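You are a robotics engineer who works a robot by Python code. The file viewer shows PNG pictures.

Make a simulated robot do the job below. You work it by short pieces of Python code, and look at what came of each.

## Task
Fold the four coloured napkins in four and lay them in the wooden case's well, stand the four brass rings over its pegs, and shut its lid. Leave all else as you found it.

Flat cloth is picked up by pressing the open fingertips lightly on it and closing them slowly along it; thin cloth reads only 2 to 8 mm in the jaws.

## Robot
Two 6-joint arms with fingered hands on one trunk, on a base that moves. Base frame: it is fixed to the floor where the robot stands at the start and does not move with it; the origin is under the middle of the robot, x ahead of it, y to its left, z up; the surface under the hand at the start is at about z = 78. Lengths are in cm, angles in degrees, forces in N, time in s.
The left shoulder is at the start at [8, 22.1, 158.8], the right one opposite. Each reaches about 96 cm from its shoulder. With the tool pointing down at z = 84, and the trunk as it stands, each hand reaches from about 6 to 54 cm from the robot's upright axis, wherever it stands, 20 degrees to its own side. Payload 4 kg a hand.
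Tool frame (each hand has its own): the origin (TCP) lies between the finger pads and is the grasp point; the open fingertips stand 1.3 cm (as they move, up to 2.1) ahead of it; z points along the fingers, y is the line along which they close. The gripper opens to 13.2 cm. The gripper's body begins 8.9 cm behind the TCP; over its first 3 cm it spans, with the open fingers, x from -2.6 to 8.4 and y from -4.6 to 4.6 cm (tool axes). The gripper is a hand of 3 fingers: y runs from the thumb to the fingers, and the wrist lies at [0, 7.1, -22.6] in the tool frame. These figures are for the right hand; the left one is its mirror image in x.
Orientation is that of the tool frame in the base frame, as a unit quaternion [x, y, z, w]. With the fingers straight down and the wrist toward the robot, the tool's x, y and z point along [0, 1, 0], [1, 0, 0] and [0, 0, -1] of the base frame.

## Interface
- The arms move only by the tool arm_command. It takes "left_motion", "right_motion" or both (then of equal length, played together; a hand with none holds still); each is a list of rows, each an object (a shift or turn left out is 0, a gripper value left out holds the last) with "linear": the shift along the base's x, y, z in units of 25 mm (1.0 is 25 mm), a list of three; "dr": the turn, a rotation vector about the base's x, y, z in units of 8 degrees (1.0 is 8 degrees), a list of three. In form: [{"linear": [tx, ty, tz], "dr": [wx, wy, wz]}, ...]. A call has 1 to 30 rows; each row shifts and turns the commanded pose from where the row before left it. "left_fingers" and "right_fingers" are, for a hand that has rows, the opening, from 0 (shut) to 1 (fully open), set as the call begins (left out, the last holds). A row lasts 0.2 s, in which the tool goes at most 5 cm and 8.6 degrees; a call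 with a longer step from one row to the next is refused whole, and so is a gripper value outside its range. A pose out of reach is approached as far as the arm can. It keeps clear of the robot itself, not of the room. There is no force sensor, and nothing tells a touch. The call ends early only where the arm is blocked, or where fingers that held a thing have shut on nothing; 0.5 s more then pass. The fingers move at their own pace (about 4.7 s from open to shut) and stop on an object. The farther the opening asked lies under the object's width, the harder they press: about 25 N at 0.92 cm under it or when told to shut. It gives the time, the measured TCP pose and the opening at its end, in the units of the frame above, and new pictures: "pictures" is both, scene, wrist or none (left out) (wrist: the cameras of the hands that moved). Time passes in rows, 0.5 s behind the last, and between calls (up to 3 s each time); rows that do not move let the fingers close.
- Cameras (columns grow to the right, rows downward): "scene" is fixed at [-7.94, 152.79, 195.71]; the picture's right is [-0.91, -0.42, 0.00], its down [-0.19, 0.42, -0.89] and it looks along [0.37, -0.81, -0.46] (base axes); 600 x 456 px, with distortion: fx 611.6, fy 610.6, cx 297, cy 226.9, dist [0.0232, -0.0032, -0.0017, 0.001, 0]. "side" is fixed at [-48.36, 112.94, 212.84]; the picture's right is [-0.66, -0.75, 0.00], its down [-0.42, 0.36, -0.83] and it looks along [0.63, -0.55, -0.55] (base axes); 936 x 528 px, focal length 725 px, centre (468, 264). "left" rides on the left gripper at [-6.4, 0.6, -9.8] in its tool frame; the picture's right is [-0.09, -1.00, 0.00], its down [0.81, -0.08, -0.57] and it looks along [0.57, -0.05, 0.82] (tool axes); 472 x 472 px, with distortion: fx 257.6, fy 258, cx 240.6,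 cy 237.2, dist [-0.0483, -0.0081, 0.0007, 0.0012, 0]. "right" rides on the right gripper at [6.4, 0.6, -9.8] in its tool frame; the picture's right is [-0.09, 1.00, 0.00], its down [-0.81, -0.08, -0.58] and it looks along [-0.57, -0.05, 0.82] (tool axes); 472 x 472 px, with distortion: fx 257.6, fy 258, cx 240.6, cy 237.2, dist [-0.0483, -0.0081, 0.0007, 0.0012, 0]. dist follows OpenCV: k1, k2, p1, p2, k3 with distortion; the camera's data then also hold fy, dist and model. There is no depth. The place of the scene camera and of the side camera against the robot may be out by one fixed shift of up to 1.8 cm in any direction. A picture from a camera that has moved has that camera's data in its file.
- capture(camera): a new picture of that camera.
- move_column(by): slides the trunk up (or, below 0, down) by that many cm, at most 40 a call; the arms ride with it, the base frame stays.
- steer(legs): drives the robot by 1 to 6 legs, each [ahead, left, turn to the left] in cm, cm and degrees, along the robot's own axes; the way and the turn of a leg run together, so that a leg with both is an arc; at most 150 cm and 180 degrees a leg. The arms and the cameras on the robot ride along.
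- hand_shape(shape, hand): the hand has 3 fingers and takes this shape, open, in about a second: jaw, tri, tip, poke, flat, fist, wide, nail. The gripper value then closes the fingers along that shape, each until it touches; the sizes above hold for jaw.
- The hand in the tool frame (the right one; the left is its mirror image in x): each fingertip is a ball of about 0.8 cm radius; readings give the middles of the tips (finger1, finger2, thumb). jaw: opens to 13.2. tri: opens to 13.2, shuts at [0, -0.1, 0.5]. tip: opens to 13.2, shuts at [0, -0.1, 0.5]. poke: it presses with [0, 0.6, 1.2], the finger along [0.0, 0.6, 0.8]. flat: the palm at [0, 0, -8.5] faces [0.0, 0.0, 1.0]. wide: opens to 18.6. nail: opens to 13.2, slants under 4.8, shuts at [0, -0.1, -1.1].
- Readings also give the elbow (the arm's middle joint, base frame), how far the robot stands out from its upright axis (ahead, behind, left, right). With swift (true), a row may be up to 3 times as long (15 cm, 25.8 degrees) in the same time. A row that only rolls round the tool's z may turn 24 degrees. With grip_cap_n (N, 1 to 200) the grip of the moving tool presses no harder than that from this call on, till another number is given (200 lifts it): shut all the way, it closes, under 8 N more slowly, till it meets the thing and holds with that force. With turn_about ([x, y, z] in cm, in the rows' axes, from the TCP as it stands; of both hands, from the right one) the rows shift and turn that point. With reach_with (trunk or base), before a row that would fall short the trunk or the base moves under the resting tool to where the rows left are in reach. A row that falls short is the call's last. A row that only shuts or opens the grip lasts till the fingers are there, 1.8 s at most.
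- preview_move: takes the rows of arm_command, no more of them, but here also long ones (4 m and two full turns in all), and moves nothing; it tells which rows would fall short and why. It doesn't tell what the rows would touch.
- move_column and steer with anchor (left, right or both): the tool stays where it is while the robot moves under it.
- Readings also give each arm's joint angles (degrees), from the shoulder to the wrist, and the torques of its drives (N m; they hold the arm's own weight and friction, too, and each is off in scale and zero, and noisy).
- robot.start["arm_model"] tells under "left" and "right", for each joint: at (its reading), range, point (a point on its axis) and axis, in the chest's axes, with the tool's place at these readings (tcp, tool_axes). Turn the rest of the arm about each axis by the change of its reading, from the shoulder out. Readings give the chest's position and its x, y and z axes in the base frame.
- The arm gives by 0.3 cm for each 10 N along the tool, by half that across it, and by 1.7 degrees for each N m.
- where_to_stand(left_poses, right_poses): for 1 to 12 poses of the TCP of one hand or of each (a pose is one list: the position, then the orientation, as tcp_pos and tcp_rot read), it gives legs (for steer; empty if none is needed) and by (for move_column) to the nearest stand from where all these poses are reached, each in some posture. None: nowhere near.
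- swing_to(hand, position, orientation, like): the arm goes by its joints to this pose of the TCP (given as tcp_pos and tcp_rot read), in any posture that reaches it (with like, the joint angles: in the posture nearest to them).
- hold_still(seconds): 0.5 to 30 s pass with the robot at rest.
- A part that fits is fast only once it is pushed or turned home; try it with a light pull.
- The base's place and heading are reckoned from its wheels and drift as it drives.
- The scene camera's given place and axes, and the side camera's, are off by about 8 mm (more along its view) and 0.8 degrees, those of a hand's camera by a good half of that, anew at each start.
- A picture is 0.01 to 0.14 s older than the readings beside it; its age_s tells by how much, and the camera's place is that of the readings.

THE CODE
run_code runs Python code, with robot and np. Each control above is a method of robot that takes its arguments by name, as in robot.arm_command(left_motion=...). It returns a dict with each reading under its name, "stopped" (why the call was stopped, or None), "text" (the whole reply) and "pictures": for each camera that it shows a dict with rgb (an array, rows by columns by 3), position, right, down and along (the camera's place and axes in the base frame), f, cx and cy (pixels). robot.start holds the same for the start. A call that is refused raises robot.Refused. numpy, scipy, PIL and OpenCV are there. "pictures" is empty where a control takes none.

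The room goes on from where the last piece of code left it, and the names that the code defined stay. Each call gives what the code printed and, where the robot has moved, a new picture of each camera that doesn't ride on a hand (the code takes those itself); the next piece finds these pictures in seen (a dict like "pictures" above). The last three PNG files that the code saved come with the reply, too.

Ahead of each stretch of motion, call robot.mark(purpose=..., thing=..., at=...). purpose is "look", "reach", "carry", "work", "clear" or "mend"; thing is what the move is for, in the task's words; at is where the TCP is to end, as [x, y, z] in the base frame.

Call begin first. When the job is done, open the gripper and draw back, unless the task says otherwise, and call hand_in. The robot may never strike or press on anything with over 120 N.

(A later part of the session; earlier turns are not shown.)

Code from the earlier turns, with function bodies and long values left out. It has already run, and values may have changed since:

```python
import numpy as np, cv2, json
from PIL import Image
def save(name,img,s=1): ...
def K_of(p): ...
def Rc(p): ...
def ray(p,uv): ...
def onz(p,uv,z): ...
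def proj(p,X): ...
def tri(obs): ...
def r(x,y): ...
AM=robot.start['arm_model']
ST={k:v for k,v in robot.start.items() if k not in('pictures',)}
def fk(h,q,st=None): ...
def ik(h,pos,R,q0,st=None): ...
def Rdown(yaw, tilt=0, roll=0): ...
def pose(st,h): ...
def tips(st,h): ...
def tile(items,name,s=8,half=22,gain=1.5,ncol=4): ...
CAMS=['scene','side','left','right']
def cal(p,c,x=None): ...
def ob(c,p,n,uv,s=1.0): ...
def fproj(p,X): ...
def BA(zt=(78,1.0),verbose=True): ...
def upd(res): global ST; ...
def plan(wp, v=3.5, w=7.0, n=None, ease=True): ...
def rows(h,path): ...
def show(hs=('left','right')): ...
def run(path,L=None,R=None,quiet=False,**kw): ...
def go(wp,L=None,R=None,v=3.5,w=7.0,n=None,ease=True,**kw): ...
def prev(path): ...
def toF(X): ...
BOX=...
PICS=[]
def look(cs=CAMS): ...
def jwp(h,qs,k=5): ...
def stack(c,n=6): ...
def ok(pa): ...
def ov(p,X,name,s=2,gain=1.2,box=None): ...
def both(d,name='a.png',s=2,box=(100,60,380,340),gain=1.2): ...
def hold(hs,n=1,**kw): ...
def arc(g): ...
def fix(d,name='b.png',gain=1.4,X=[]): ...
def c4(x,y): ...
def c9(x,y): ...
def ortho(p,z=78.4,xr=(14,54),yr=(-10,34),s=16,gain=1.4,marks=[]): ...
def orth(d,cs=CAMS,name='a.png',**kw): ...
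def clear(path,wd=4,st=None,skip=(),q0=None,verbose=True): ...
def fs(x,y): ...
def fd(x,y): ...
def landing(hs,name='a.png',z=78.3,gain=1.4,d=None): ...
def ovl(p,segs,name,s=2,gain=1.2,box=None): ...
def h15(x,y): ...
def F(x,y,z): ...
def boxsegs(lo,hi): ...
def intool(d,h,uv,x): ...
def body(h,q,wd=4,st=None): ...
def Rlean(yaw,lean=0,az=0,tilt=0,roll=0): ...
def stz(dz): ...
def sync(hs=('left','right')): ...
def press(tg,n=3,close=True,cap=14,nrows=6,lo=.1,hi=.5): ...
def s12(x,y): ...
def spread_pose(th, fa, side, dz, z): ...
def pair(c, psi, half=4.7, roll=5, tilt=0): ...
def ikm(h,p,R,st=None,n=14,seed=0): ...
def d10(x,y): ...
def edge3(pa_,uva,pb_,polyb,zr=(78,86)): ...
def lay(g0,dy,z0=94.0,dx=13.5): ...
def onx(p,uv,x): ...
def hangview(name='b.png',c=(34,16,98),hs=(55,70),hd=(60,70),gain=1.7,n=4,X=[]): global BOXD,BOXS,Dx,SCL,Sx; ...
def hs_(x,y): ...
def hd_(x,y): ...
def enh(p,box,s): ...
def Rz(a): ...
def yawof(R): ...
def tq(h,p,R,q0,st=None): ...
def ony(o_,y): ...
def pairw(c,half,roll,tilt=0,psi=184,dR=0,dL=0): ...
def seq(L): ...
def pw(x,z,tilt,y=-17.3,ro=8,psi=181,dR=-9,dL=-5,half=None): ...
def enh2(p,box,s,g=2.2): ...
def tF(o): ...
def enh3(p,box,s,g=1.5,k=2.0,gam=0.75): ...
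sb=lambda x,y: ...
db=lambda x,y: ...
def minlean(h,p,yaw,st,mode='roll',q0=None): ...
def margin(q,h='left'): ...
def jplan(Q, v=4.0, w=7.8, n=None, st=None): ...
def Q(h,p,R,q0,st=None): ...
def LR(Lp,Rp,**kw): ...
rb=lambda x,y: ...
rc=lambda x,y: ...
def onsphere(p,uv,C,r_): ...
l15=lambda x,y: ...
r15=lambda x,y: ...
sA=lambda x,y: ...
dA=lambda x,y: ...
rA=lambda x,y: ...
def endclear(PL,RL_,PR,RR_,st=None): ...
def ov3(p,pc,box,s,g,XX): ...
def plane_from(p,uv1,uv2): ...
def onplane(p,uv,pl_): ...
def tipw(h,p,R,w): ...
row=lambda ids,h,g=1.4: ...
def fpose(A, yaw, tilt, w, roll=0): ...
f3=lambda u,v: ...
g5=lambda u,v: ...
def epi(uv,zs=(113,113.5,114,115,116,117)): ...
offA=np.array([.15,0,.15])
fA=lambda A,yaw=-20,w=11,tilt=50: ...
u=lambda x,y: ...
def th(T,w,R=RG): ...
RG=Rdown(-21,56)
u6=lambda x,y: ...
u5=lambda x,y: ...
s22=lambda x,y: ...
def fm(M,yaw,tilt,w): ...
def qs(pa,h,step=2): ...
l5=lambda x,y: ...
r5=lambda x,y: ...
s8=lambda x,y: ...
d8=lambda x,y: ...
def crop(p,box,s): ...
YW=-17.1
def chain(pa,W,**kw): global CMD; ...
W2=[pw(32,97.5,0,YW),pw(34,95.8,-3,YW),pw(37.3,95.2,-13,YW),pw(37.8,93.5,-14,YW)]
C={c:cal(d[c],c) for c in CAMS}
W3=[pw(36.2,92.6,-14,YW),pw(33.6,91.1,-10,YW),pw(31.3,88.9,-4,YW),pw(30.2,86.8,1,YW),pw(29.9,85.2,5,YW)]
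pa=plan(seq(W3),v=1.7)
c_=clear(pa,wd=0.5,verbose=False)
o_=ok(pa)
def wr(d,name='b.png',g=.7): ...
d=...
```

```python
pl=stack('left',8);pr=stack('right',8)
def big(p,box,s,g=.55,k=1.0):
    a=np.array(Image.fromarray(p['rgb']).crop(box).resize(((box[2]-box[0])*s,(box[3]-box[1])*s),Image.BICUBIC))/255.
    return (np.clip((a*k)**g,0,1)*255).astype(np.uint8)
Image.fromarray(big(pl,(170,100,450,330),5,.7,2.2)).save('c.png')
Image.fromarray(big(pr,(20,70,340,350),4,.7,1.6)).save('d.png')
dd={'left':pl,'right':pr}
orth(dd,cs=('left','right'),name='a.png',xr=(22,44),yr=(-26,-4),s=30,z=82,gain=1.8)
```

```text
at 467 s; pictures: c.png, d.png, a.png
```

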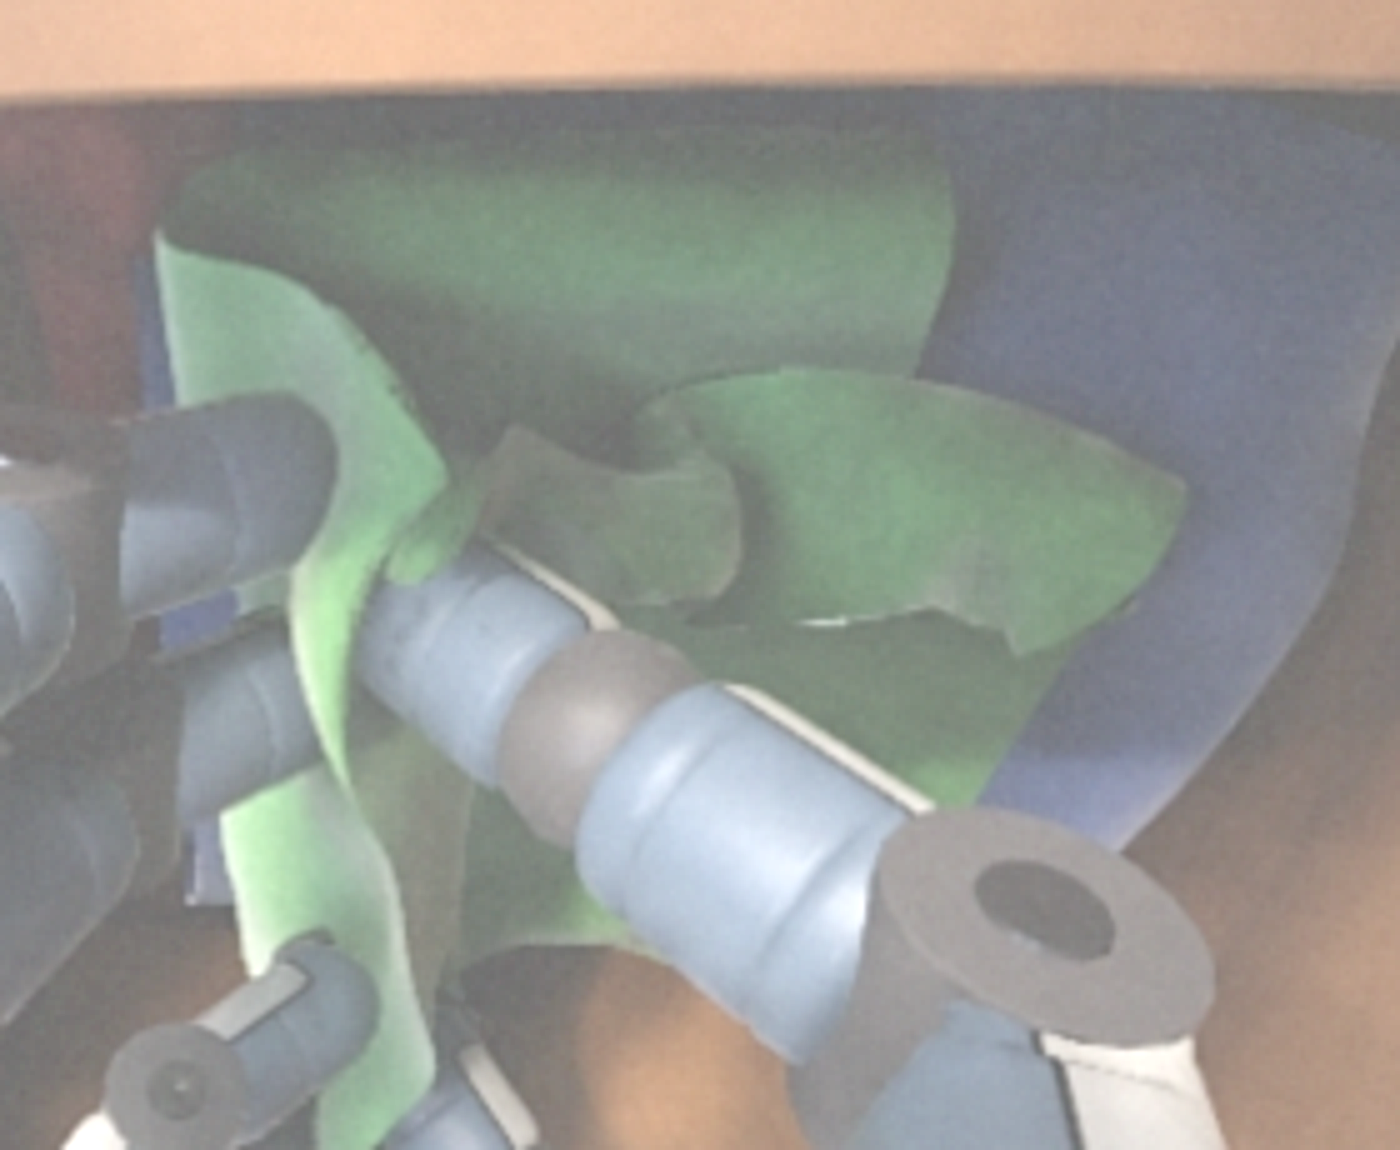

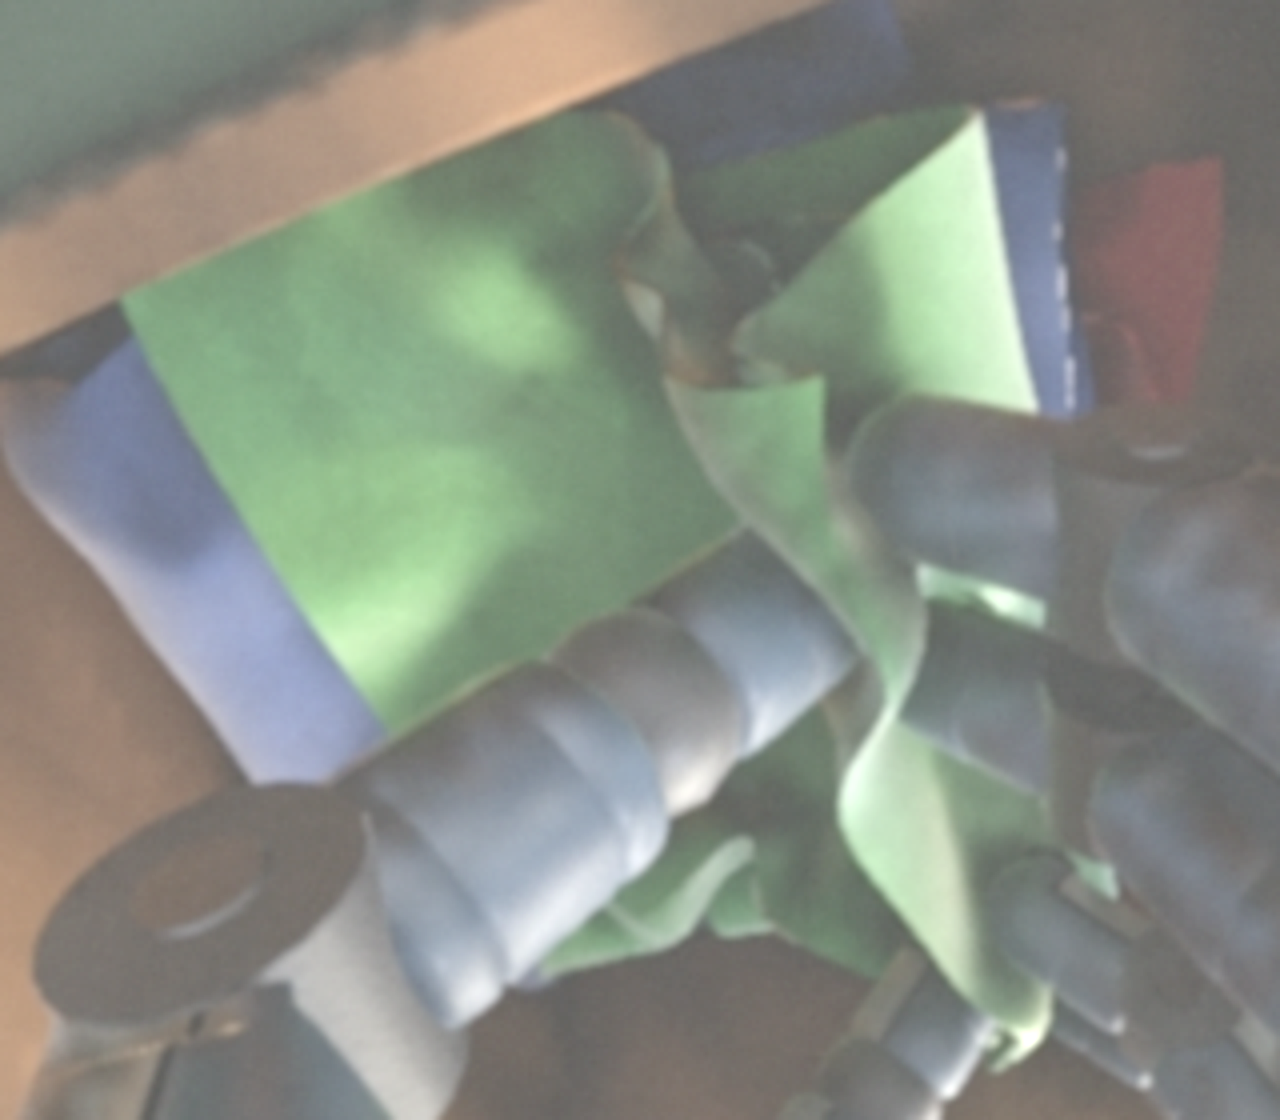

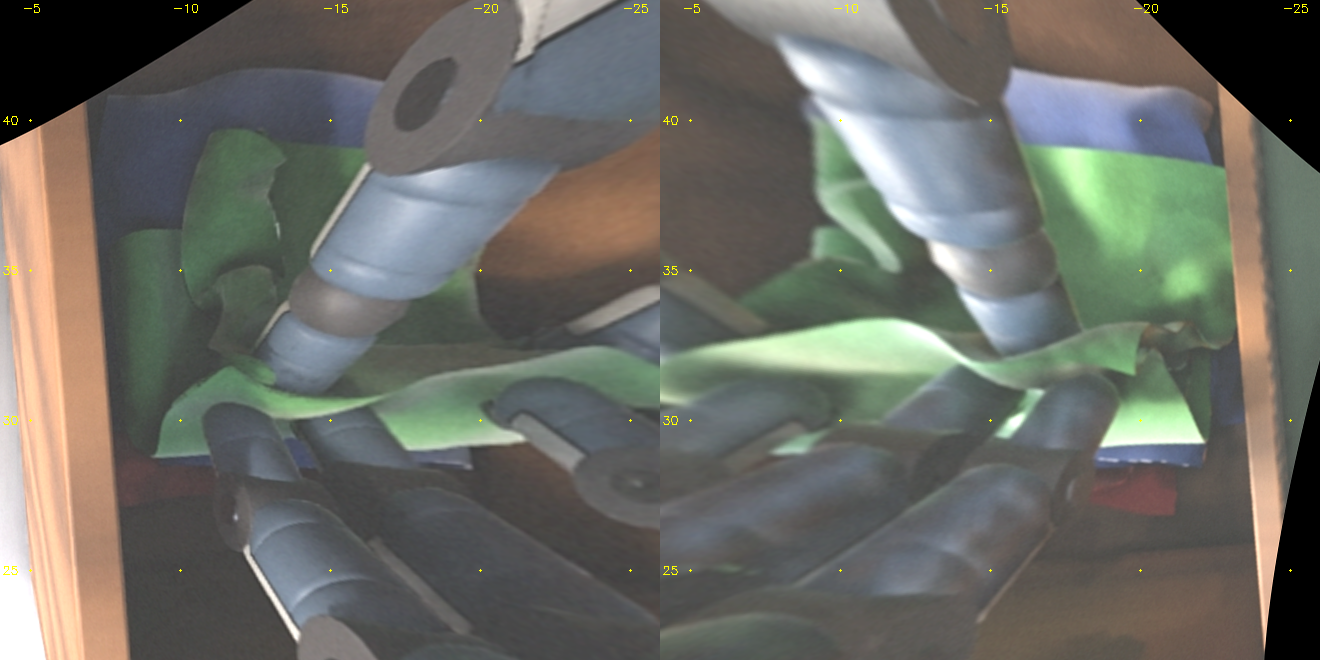

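```python
for x,z,t,dR in [(28.2,85,15,-12),(27.6,84.8,22,-13),(27.2,84.8,27,-14),(27.0,85.2,30,-15)]:
    P=pw(x,z,t,YW,dR=dR)
    pa=plan(seq([P]),v=1.5,w=5)
    print(x,z,t,dR)
    print(clear(pa,wd=2.0),ok(pa))
# check the near wall's place with the cameras
d=PICS[110];C={c:cal(d[c],c) for c in CAMS}
for uv in [(172/1.5,75/1.5),(232/1.5,275/1.5)]: print('L',toF(onz(C['left'],uv,88.5)))
for uv in [((1230-708)/1.5,20/1.5),((1238-708)/1.5,280/1.5)]: print('R',toF(onz(C['right'],uv,88.5)))
```

```text
28.2 85 15 -12
left 3 rows ikerr 0.0 qend [ -55.    1.    0.   73.  -19.  -55. -116.] maxdq 5.0 {'wallL': (1.8, 'f2', 0), 'wallN': (0.9, 'f1', 2)}
right 3 rows ikerr 0.0 qend [  -1.  -23.    0.   95.    1.  -46. -165.] maxdq 5.0 {'wallN': (0.2, 'f1', 2), 'div': (2.2, 'tb', 2)}
between arms (2.7, 'flange', 'flange', 0)
0.16022660362836016 True
27.6 84.8 22 -13
left 5 rows ikerr 0.0 qend [ -53.    3.    0.   70.  -11.  -57. -122.] maxdq 5.0 {'wallL': (1.8, 'f2', 0), 'wallN': (0.9, 'f1', 4)}
right 5 rows ikerr 0.0 qend [   1.  -20.    0.   92.    3.  -53. -166.] maxdq 5.0 {'wallN': (0.0, 'f1', 4), 'div': (1.8, 'tb', 4)}
between arms (2.6, 'flange', 'flange', 0)
0.022397857852880065 True
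27.2 84.8 27 -14
left 6 rows ikerr 0.0 qend [ -51.    6.    0.   67.   -6.  -59. -126.] maxdq 6.0 {'wallL': (1.8, 'f2', 0), 'wallN': (0.8, 'f1', 5)}
right 6 rows ikerr 0.0 qend [   2.  -18.    0.   90.    4.  -58. -166.] maxdq 5.0 {'wallN': (0.0, 'f1', 5), 'div': (1.6, 'tb', 5)}
between arms (2.6, 'flange', 'flange', 0)
0.027469751158552658 True
27.0 85.2 30 -15
left 7 rows ikerr 0.0 qend [ -50.    7.    0.   66.   -3.  -61. -128.] maxdq 5.0 {'wallL': (1.8, 'f2', 0), 'wallN': (0.9, 'f1', 6)}
right 7 rows ikerr 0.0 qend [   3.  -17.    0.   90.    4.  -62. -166.] maxdq 5.0 {'wallN': (0.0, 'f1', 6), 'div': (1.5, 'tb', 6)}
between arms (2.6, 'flange', 'flange', 0)
0.03291758955040547 True
L [22.79 -7.78 88.5 ]
L [ 22.79 -18.98  88.5 ]
R [ 22.96 -25.08  88.5 ]
R [ 22.9  -11.48  88.5 ]
at 467 s; pictures: scene, side
```

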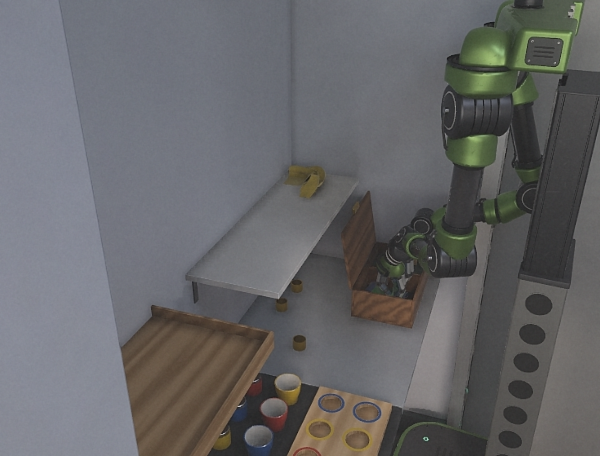

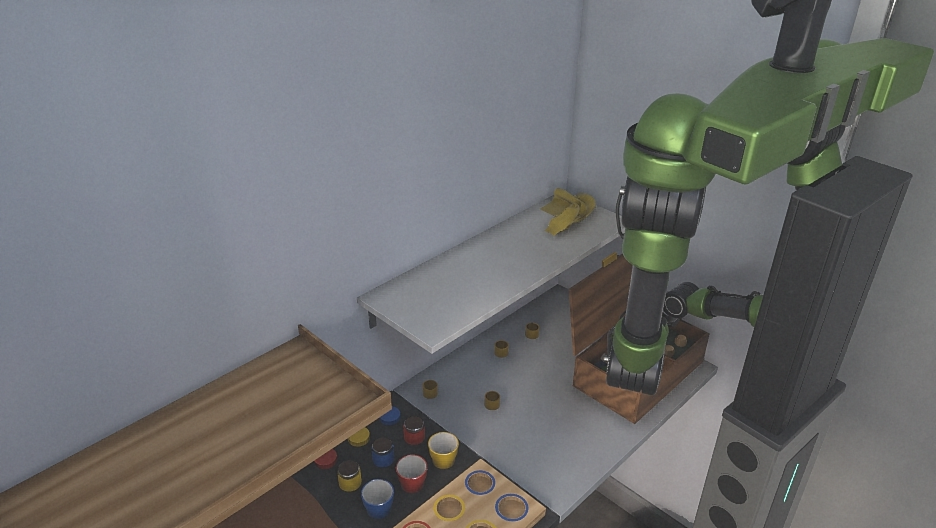

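```python
BOX['wallN']=([22.0,-41.2,78],[23.05,-7,88.6])
pa=plan(seq([pw(27.7,85.0,22,YW,dR=-13)]),v=1.5,w=5)
c_=clear(pa,wd=2.0,verbose=False);print(c_)
W4=[pw(28.3,87.2,21,YW,dR=-13),pw(29.6,91.5,14,YW,dR=-11),pw(31,97,4,YW,half=4.6)]
al,p2=chain(pa,seq(W4),v=2.2)
c2=clear(al,wd=2.0);print(c2,ok(al))
if c_>.4 and c2>.4:
    run(pa)
    robot.mark(purpose='clear',thing='green napkin',at=list(map(float,F(31,YW,97))))
    hold(['left','right'],4,L=2.0,R=2.0,quiet=True)
    run(p2)
    d=look(); wr(d)
    A=crop(d['side'],(560,270,730,430),4);B=crop(d['scene'],(310,200,470,360),4)
    Image.fromarray(np.hstack([A,B])).save('a.png')
    orth(d,cs=('left','right'),name='c.png',xr=(22,44),yr=(-26,-4),s=30,z=82.5,gain=1.8)
```

```text
0.5082204407985955
left 13 rows ikerr 0.0 qend [ -57.   -6.    0.  100.  -26.  -67. -120.] maxdq 5.0 {'wallL': (1.8, 'f2', 0), 'wallN': (1.4, 'f1', 4)}
right 13 rows ikerr 0.0 qend [  -1.  -30.    0.  119.    1.  -52. -168.] maxdq 5.0 {'wallN': (0.5, 'f1', 4), 'div': (1.8, 'tb', 4)}
between arms (2.6, 'flange', 'flange', 0)
0.5082204407985955 True
left pos [ 28.79 -11.42  85.04] err [ 0.03 -0.24  0.04] rot err [-0.2  -0.19  0.09] w 0.07 q [-53.3, 3.4, 0.0, 70.5, -11.6, -57.4, -121.6] tq [1.76, 7.25, 0.59, 6.26, -0.53, -0.53, -0.14]
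right pos [ 28.86 -19.07  85.13] err [-0.03  0.01  0.13] rot err [ 0.05 -0.4   0.24] w 0.0 q [1.1, -20.9, 0.0, 93.5, 3.4, -53.2, -166.6] tq [1.93, 1.29, -0.48, 7.78, -0.76, 0.22, -0.3]
t 468.3 stopped None chest [0.19, -0.1, 158.75]
left pos [ 32.06 -10.34  97.01] err [ 0.02 -0.04  0.01] rot err [ 0.23 -0.06 -0.02] w 1.94 q [-57.1, -5.7, 0.0, 100.0, -26.2, -67.9, -119.6] tq [1.25, 7.26, 0.67, 8.47, -0.37, 0.25, 0.18]
right pos [ 32.18 -19.43  97.11] err [-0.02  0.07  0.11] rot err [ 0.18 -0.04  0.14] w 2.16 q [-0.9, -30.7, 0.0, 119.3, 1.4, -51.7, -168.6] tq [1.32, -0.82, -0.68, 9.09, 0.2, 0.35, -0.02]
t 472.7 stopped None chest [0.12, -0.08, 158.75]
pic set 113
at 473 s; pictures: scene, side, b.png, a.png, c.png
```

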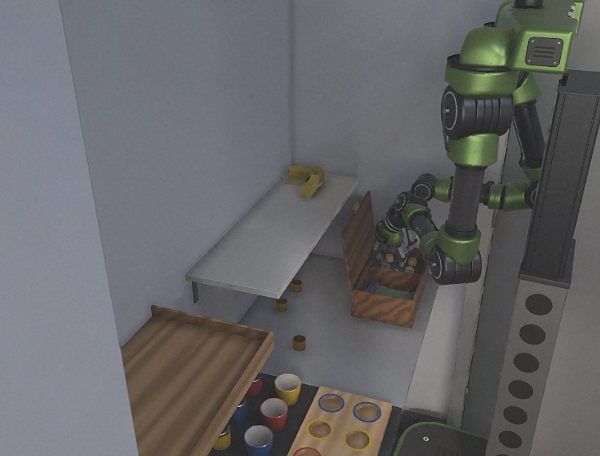

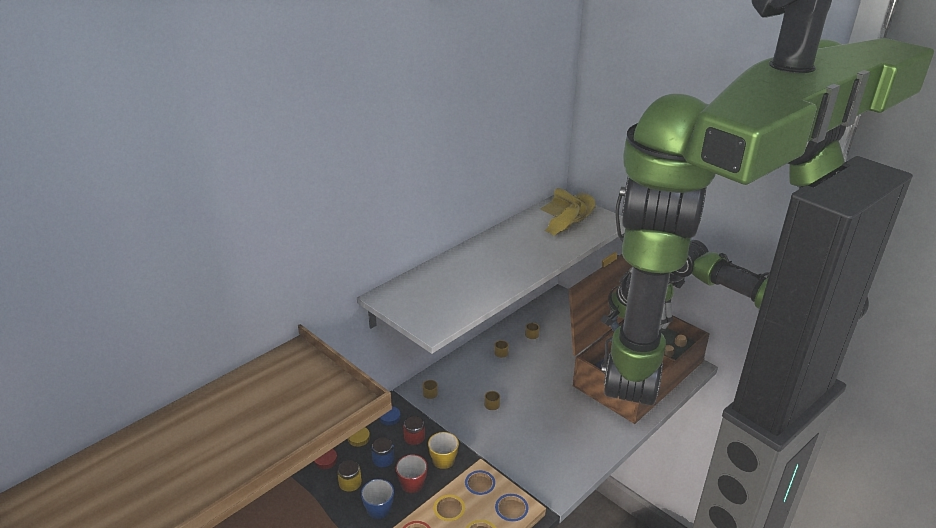

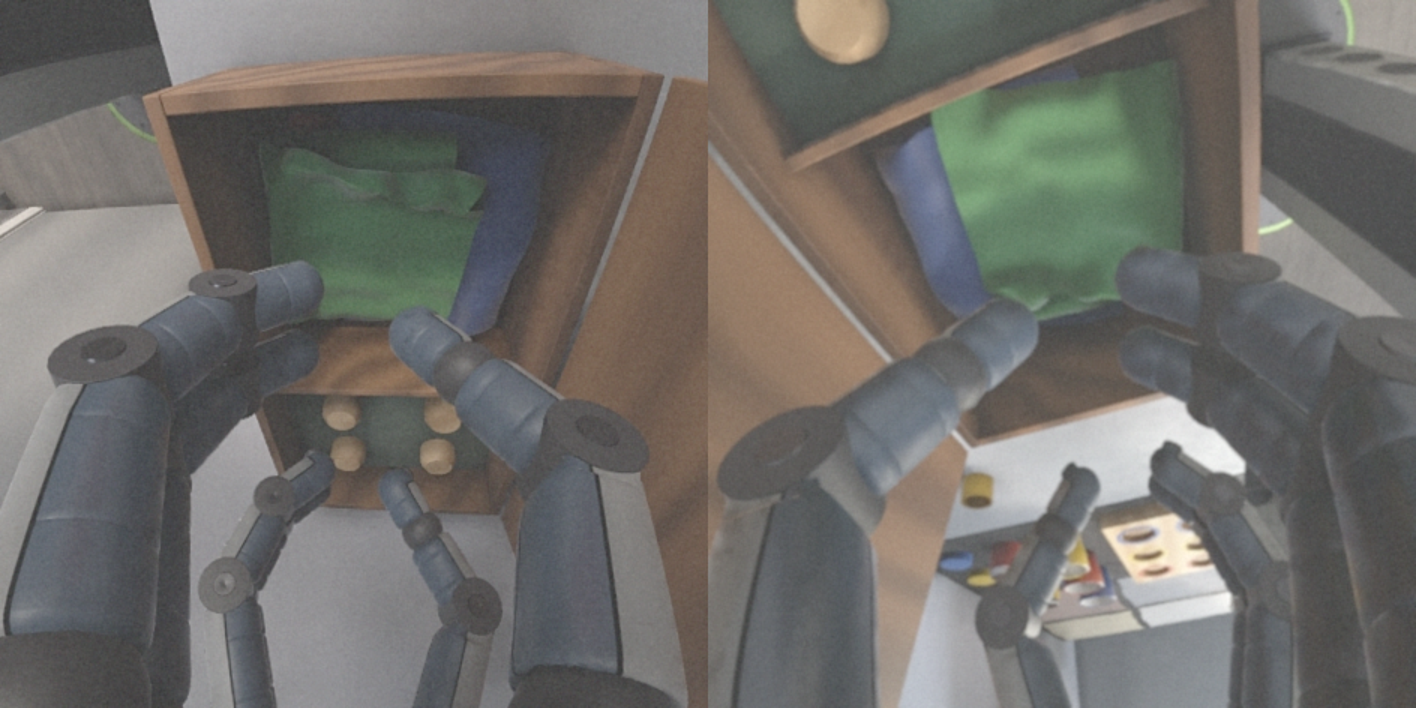

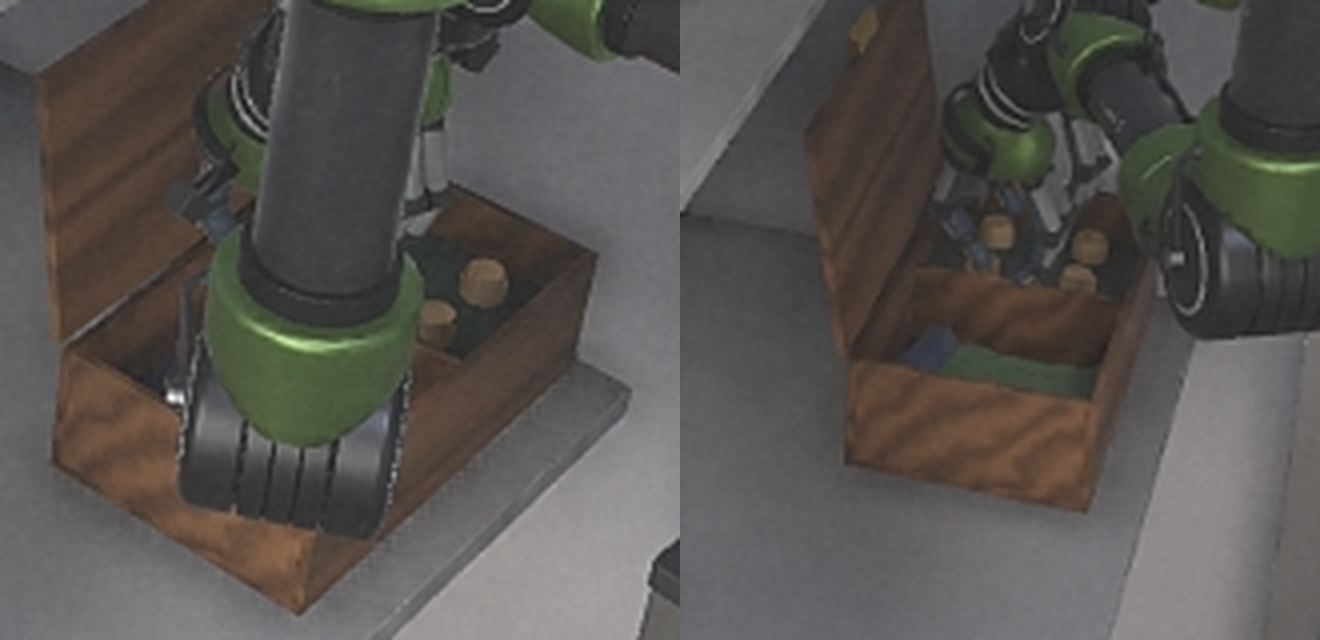

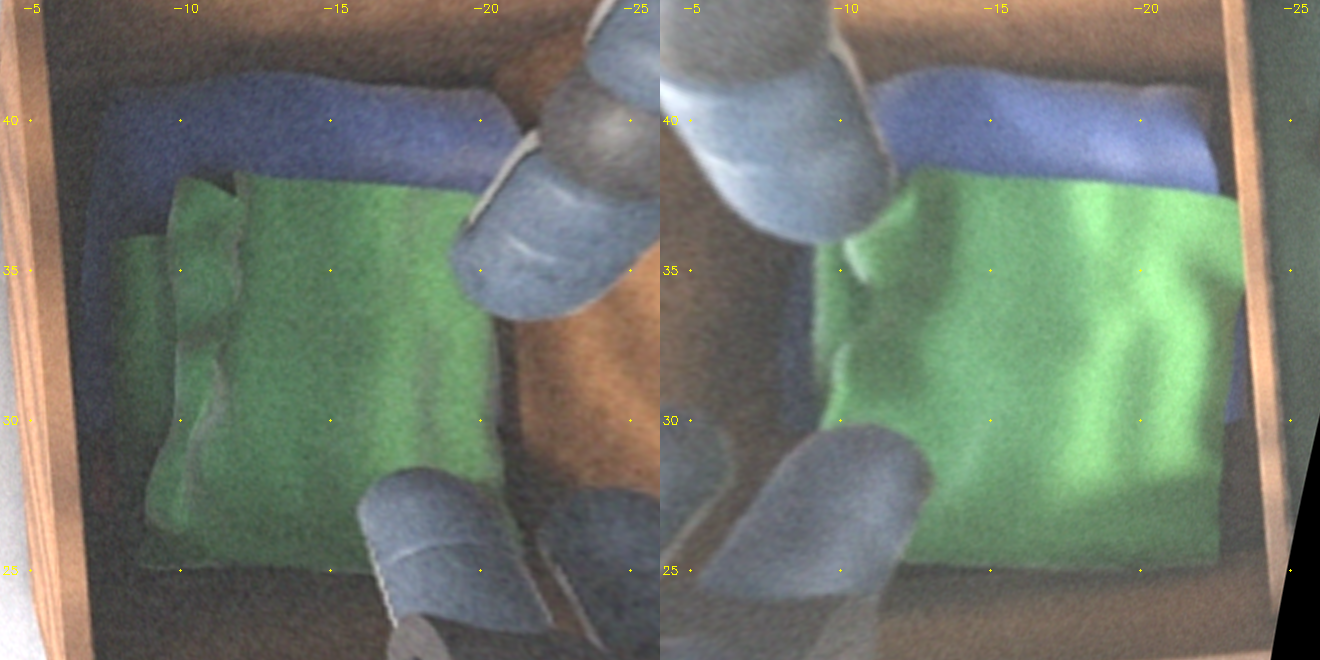

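```python
pl=stack('left',8);pr=stack('right',8)
Image.fromarray(np.vstack([big(pl,(160,70,360,170),7,.8,2.6),big(pr,(140,150,340,240),7,.8,1.8)])).save('c.png')
ps=stack('side',8);pc=stack('scene',8)
Image.fromarray(np.hstack([big(ps,(530,175,610,245),9,.9,1.2),big(pc,(270,145,350,215),9,.9,1.2)])).save('d.png')
```

```text
at 473 s; pictures: c.png, d.png
```

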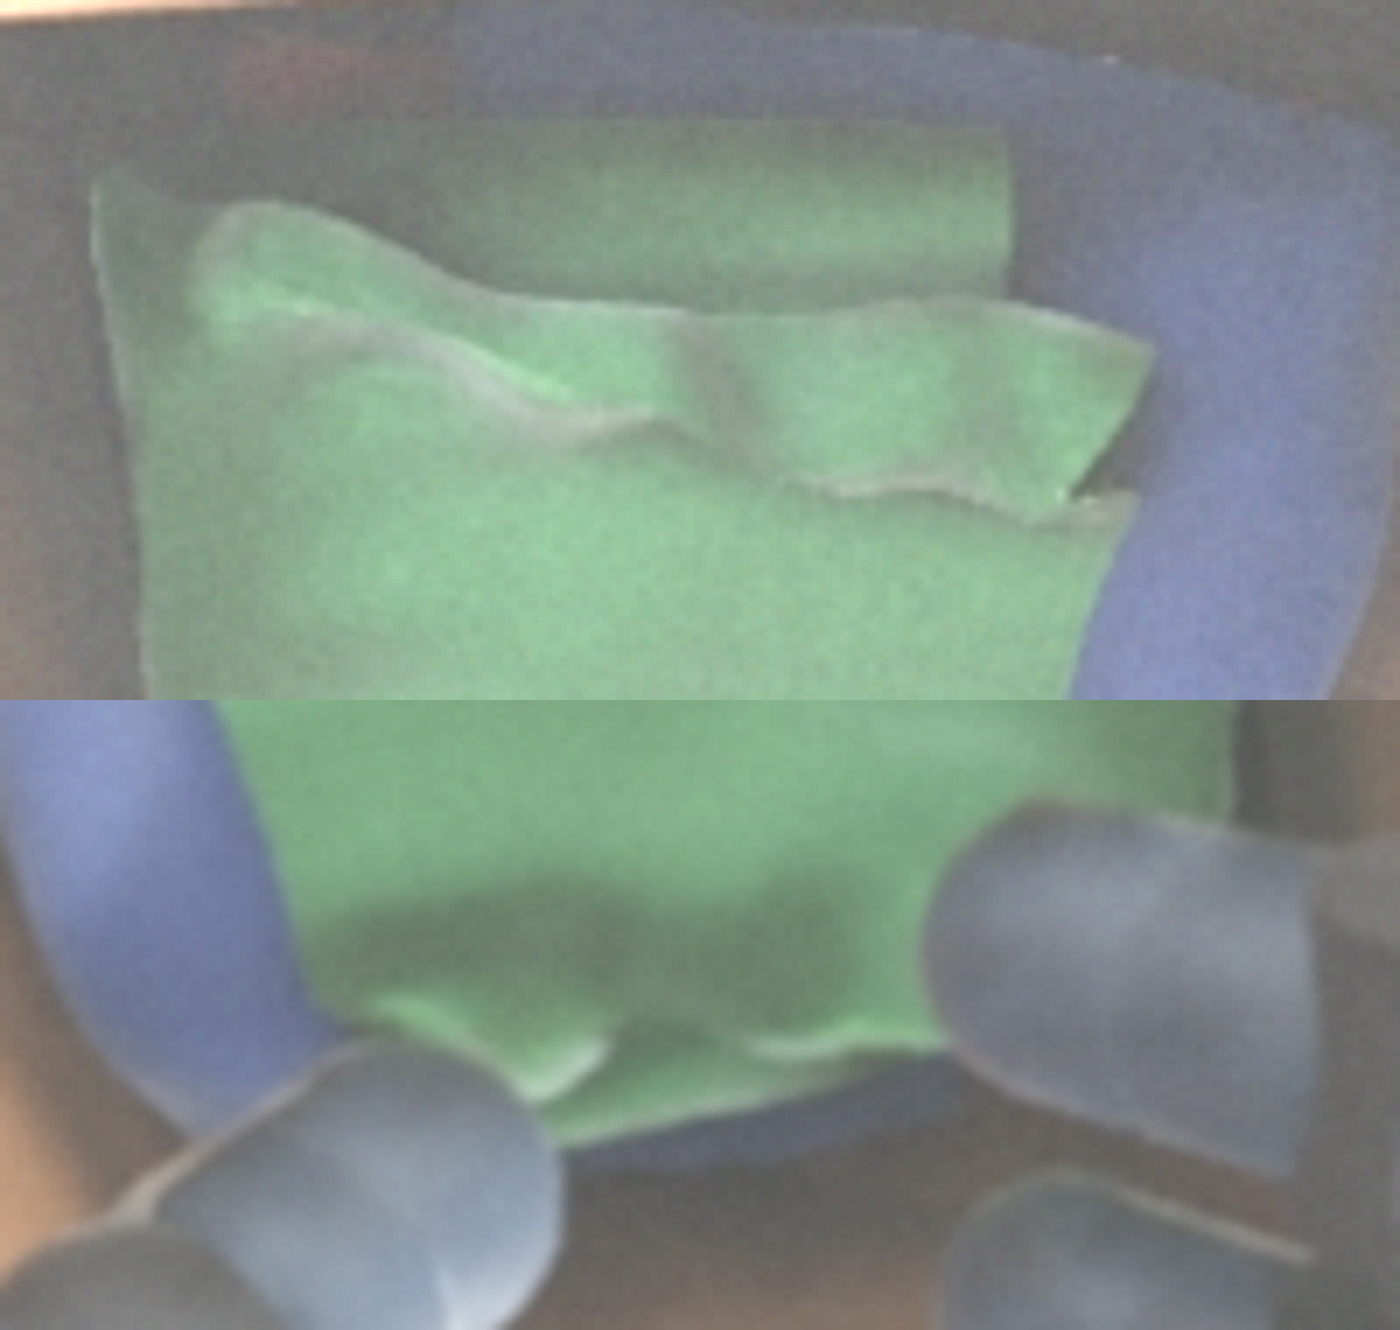

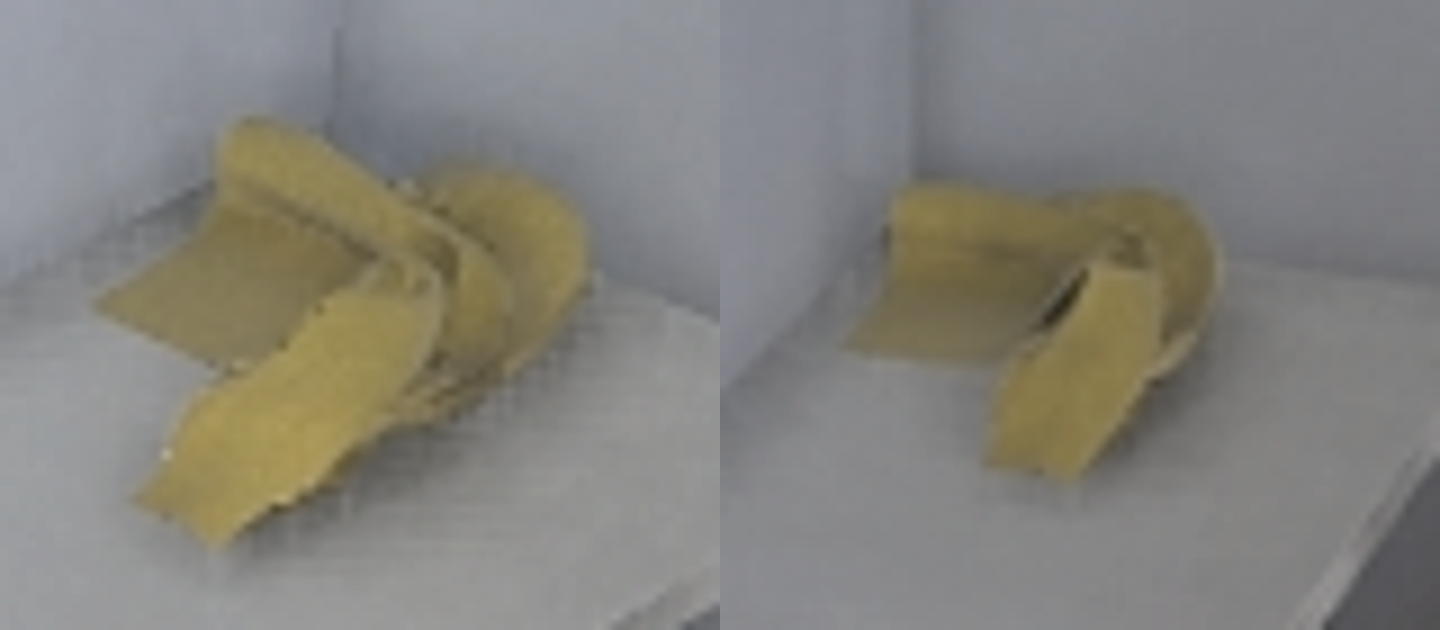

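```python
Cs=cal(ps,'side');Cc=cal(pc,'scene')
S=lambda u,v:(530+u/9-.5,175+v/9-.5);K=lambda u,v:(270+(u-720)/9-.5,145+v/9-.5)
P={}
for nm,a,b in [('A',(90,305),(842,350)),('B1',(132,497),(982,463)),('B2',(218,547),(1077,482)),('top',(240,122),(903,187)),('Aend',(218,200),(890,262)),('Bbase',(400,275),(1110,262)),('kink',(192,400),(1003,372))]:
    X,e=tri([(Cs,S(*a)),(Cc,K(*b))]);P[nm]=X
    print(nm,X,e,'onz',onz(Cs,S(*a),113.2),onz(Cc,K(*b),113.2))
orth({'side':ps,'scene':pc},cs=('side','scene'),name='c.png',xr=(46,82),yr=(-50,-5),s=15,z=113.3)
print(offA,RG)
for h in ('left','right'):
    print(h,AM[h] if h=='left' else '')
```

```text
A [ 74.75 -21.7  112.63] [0.12, 0.12] onz [ 74.23 -21.08 113.2 ] [ 74.02 -20.3  113.2 ]
B1 [ 65.35 -13.85 112.9 ] [0.06, 0.06] onz [ 65.09 -13.54 113.2 ] [ 65.   -13.15 113.2 ]
B2 [ 61.43 -13.45 113.08] [0.08, 0.08] onz [ 61.42 -13.4  113.2 ] [ 61.23 -13.06 113.2 ]
top [ 75.53 -29.   116.44] [0.06, 0.06] onz [ 79.78 -33.86 113.2 ] [ 78.87 -36.21 113.2 ]
Aend [ 76.14 -28.98 113.28] [0.15, 0.15] onz [ 76.47 -29.3  113.2 ] [ 76.02 -28.87 113.2 ]
Bbase [ 65.14 -25.09 116.58] [0.09, 0.09] onz [ 69.25 -30.06 113.2 ] [ 68.16 -32.41 113.2 ]
kink [ 65.65 -16.49 115.28] [0.05, 0.05] onz [ 67.98 -19.18 113.2 ] [ 67.63 -20.92 113.2 ]
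[0.15 0.   0.15] [[ 0.36  0.52  0.77]
 [ 0.93 -0.2  -0.3 ]
 [ 0.    0.83 -0.56]]
left {'at': [40.94, 37.27, 0.0, 77.41, -30.4, -115.25, -46.89], 'range': [[-107.0, 107.0], [-66.0, 124.0], [0.0, 0.0], [2.0, 147.0], [-164.0, 164.0], [-115.0, 115.0], [-172.0, 172.0]], 'point': [[7.7, 21.9, 10.41], [7.72, 21.91, 0.05], [12.88, 26.38, -8.89], [27.2, 38.8, -27.44], [35.91, 46.35, -26.3], [51.85, 60.19, -16.54], [49.44, 62.33, -22.75]], 'axis': [[-0.0018, -0.0011, 1.0], [0.6553, -0.7554, 0.0003], [0.0, 0.0, 0.0], [0.6553, -0.7554, 0.0003], [-0.6856, -0.595, -0.4194], [0.7256, -0.5125, -0.4592], [0.3451, -0.3062, 0.8872]], 'slides': [False, False, False, False, False, False, False], 'tcp': [52.83, 68.46, -38.67], 'tool_axes': [[-0.0613, 0.9359, 0.3469], [0.9393, -0.0635, 0.3372], [0.3376, 0.3465, -0.8752]]}
right
at 473 s; pictures: c.png
```

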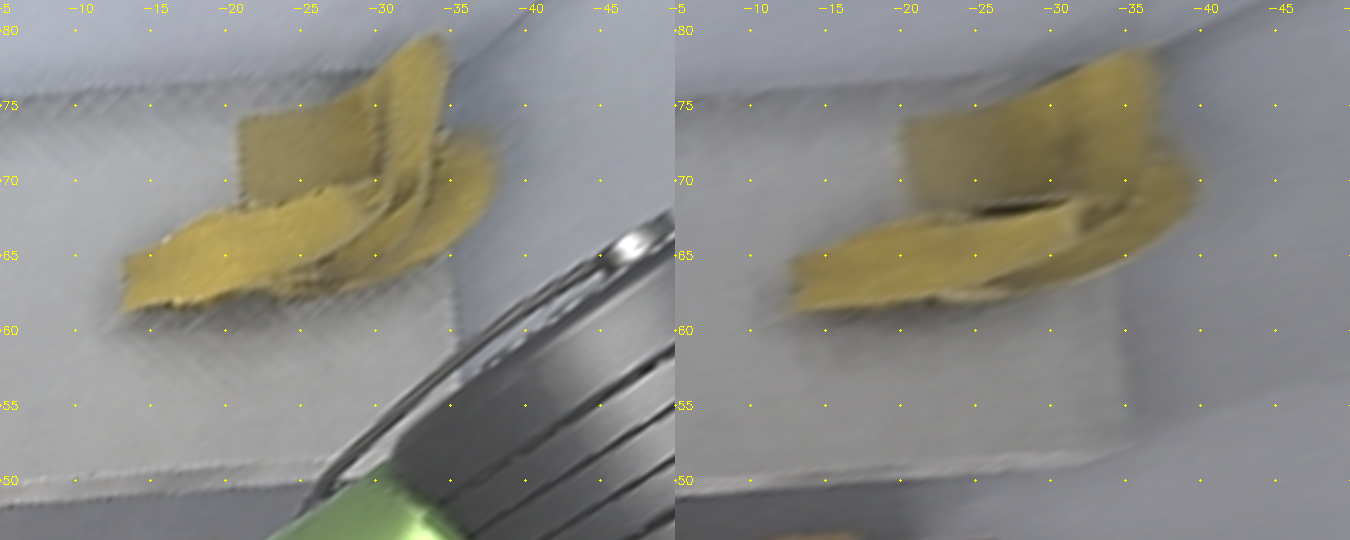

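```python
q0=np.array([-35,40,0,60,0,-100,-20.])
for yaw in (-60,-40,-20):
  for tilt in (10,20,30,40,50):
    R=Rdown(yaw,tilt)
    p=np.array([63.5,-16.5,114.6])
    best=None
    for qq in ([-35,40,0,60,0,-100,-20.],[-35,40,0,60,0,-100,20.],[-35,40,0,60,0,-100,160.]):
        q,e=ik('left',p,R,np.array(qq))
        if best is None or e<best[1]-1e-3: best=(q,e)
    print(yaw,tilt,best[0].round(0),round(best[1],2))
```

```text
-60 10 [ -36.   68.    0.   12.  -12. -106.  -25.] 0.98
-60 20 [ -34.   53.    0.   42.   -9. -112.  -28.] 0.0
-60 30 [ -33.   44.    0.   58.   -5. -111.  -29.] 0.0
-60 40 [ -31.   37.    0.   68.    0. -105.  -29.] 0.0
-60 50 [-29.  31.   0.  76.   5. -98. -30.] 0.0
-40 10 [ -35.   68.    0.   12.   -3. -108.   -5.] 1.19
-40 20 [ -35.   53.    0.   42.   -2. -115.   -6.] 0.0
-40 30 [ -34.   43.    0.   60.   -1. -113.   -6.] 0.0
-40 40 [ -34.   35.    0.   71.    0. -107.   -6.] 0.0
-40 50 [-33.  28.   0.  79.   1. -98.  -6.] 0.0
-20 10 [ -34.   68.    0.   12.    7. -108.   14.] 1.13
-20 20 [ -35.   53.    0.   42.    6. -114.   16.] 0.0
-20 30 [ -36.   43.    0.   59.    3. -112.   17.] 0.0
-20 40 [ -37.   36.    0.   71.    0. -106.   17.] 0.0
-20 50 [-38.  29.   0.  78.  -3. -98.  17.] 0.0
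at 473 s; pictures: none, as the robot has not moved
```

```python
q=np.array(ST['left_joint angles'])
QL=[]
for p,R in [((31.5,-5.5,105),Rlean(-160,14,0)),((34.5,-3,114.5),Rlean(-105,40,-20)),((45,-6,121),Rlean(-62,50,-30)),((55,-11,121.3),Rdown(-44,40)),((61,-15,120),Rdown(-42,30))]:
    q=Q('left',p,R,q);QL.append(q);print(q.round(0))
RB=Rlean(-32,70,58)
qso=Q('right',(30.5,2.5,100),RB,[-10,-26,0,95,76,-85,-7]);print(qso.round(0))
qr0=np.array(ST['right_joint angles'])
QR=[[-6,-36,0,126,4,-58,-150],[-12,-36,0,120,15,-68,-85],qso]
pa=jplan({'left':QL,'right':QR})
c_=clear(pa,wd={'left':2,'right':3});print(c_,ok(pa))
print([np.round(p,1) for p,R in pa['left'][::3]]);print([np.round(p,1) for p,R in pa['right'][::3]])
```

```text
[-69.  -9.   0. 112. -53. -93. -98.]
IK! left (34.5, -3, 114.5) 0.0 [ -68.  -11.    0.  126.  -57. -114.  -48.]
[ -68.  -11.    0.  126.  -57. -114.  -48.]
IK! left (45, -6, 121) 1.02 [ -46.    0.    0.  127.  -26. -115.  -21.]
[ -46.    0.    0.  127.  -26. -115.  -21.]
IK! left (55, -11, 121.3) 4.44 [ -33.   20.    0.  102.    0. -115.  -11.]
[ -33.   20.    0.  102.    0. -115.  -11.]
IK! left (61, -15, 120) 4.2 [ -34.   40.    0.   69.   -1. -115.   -9.]
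[ -34.   40.    0.   69.   -1. -115.   -9.]
[-10. -26.   0.  95.  76. -85.  -7.]
left 29 rows ikerr 0.0 qend [ -34.   40.    0.   69.   -1. -115.   -9.] maxdq 11.0 {'shelf': (1.9, 'th', 28)}
right 29 rows ikerr 0.0 qend [-10. -26.   0.  95.  76. -85.  -7.] maxdq 8.0 {}
between arms (1.6, 'f1', 'fb', 6)
1.6 True
[array([31.9, -9.8, 97.5]), array([ 31.5,  -6.6, 102.4]), array([ 31.6,  -5. , 106.5]), array([ 32.1,  -4.1, 109.8]), array([ 33.4,  -3.2, 113. ]), array([ 36.1,  -3.3, 115.3]), array([ 40.6,  -4.5, 117.2]), array([ 46.2,  -6.4, 121.1]), array([ 54.4, -10.8, 119.1]), array([ 62.6, -15.8, 117.8])]
[array([ 31.3, -18.6,  97.5]), array([ 26.9, -12.7, 100.4]), array([ 26.1,  -8.2, 101.1]), array([ 26. ,  -5.4, 101.3]), array([ 26.4,  -3.8, 101. ]), array([ 27.1,  -2.3, 100.7]), array([ 28. ,  -0.8, 100.4]), array([ 28.9,   0.5, 100. ]), array([29.7,  1.6, 99.8]), array([ 30.4,   2.4, 100. ])]
at 473 s; pictures: scene, side
```

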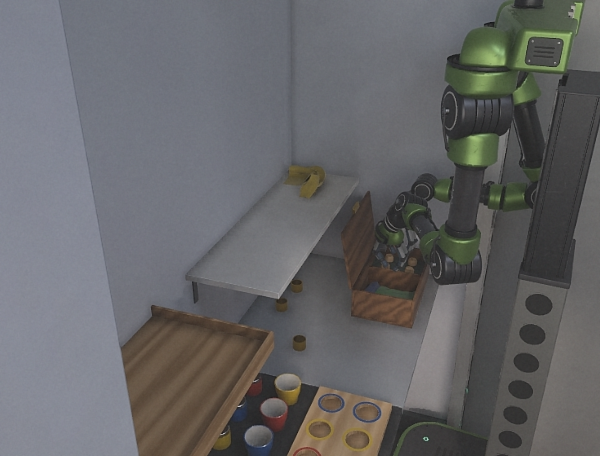

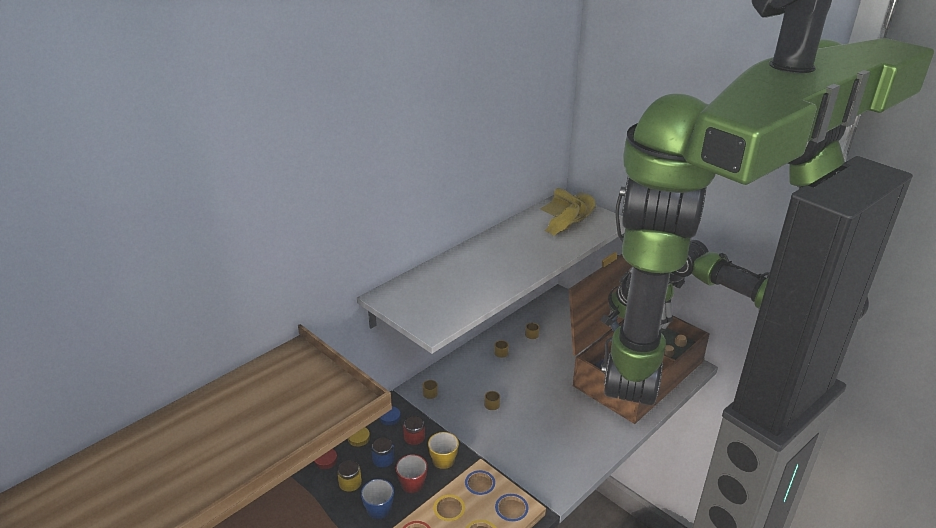

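```python
q=np.array(ST['left_joint angles'])
QL=[]
for p,R in [((31.5,-5,105),Rlean(-160,16,0)),((34.5,-2,114),Rlean(-100,47,-20)),((44,-5,119.5),Rlean(-45,58,-30)),((53,-9.5,120),Rlean(-5,55,-36)),((60,-13.5,119.3),Rlean(15,47,-40))]:
    q=Q('left',p,R,q);QL.append(q);print(q.round(0))
QR=[[-3,-36,0,126,2,-56,-158],[-10,-36,0,120,15,-68,-85],qso]
pa=jplan({'left':QL,'right':QR})
c_=clear(pa,wd={'left':2,'right':3});print(c_,ok(pa))
print([np.round(p,1) for p,R in pa['left'][::3]]);print([np.round(p,1) for p,R in pa['right'][::3]])
# drag postures
for p,yaw,ln,az in [((63.3,-15.5,114),15,42,-40),((60,-8,114),22,45,-33),((56,2,114),32,50,-23),((53,12,114),43,52,-12),((51.5,18,114),50,54,-5)]:
    q=Q('left',p,Rlean(yaw,ln,az),q);print(q.round(0),tipw('left',np.array(p),Rlean(yaw,ln,az),0))
```

```text
[-69. -10.   0. 113. -55. -93. -96.]
[ -69.  -16.    0.  127.  -57. -112.  -36.]
[ -44.   -6.    0.  131.  -14. -107.   -3.]
[ -29.    9.    0.  114.   22. -105.   24.]
[ -26.   23.    0.   94.   37. -101.   40.]
left 32 rows ikerr 0.0 qend [ -26.   23.    0.   94.   37. -101.   40.] maxdq 8.0 {}
right 32 rows ikerr 0.0 qend [-10. -26.   0.  95.  76. -85.  -7.] maxdq 7.0 {}
between arms (2.6, 'f2', 'f2', 8)
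2.6 True
[array([31.9, -9.7, 97.5]), array([ 31.6,  -6. , 102.8]), array([ 31.4,  -4.3, 106.4]), array([ 32. ,  -3.1, 108.9]), array([ 33.4,  -2.1, 112. ]), array([ 36. ,  -2.4, 115.3]), array([ 39.5,  -3.5, 116.6]), array([ 43.5,  -4.8, 119. ]), array([ 47.7,  -6.7, 120.5]), array([ 52.8,  -9.4, 120. ]), array([ 59.2, -13. , 119.4])]
[array([ 31.2, -19. ,  97.6]), array([ 27.4, -14.7, 100. ]), array([ 26.6, -10.3, 100.6]), array([ 26.5,  -7.1, 101. ]), array([ 26.8,  -5.1, 101.1]), array([ 27.3,  -3.8, 101. ]), array([ 28.1,  -2.4, 100.8]), array([ 28.9,  -1. , 100.5]), array([ 29.6,   0.2, 100.2]), array([30.1,  1.4, 99.9]), array([ 30.5,   2.4, 100. ])]
[-27.  30.   0.  76.  35. -96.  36.] [[ 64.2 -14.4 113.3]
 [ 64.4 -16.4 114.6]
 [ 62.8 -16.  113.4]]
[-22.  17.   0.  94.  35. -97.  40.] [[ 60.8  -6.8 113.3]
 [ 61.2  -8.8 114.7]
 [ 59.6  -8.6 113.4]]
[-13.   2.   0. 112.  35. -94.  40.] [[ 56.6   3.2 113.3]
 [ 57.2   1.5 114.8]
 [ 55.7   1.4 113.4]]
[ -2.  -8.   0. 121.  36. -92.  38.] [[ 53.4  13.3 113.3]
 [ 54.3  11.7 114.9]
 [ 52.9  11.3 113.4]]
[  7. -13.   0. 125.  37. -90.  35.] [[ 51.7  19.4 113.3]
 [ 52.8  17.9 114.9]
 [ 51.5  17.3 113.4]]
at 473 s; pictures: scene, side
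```

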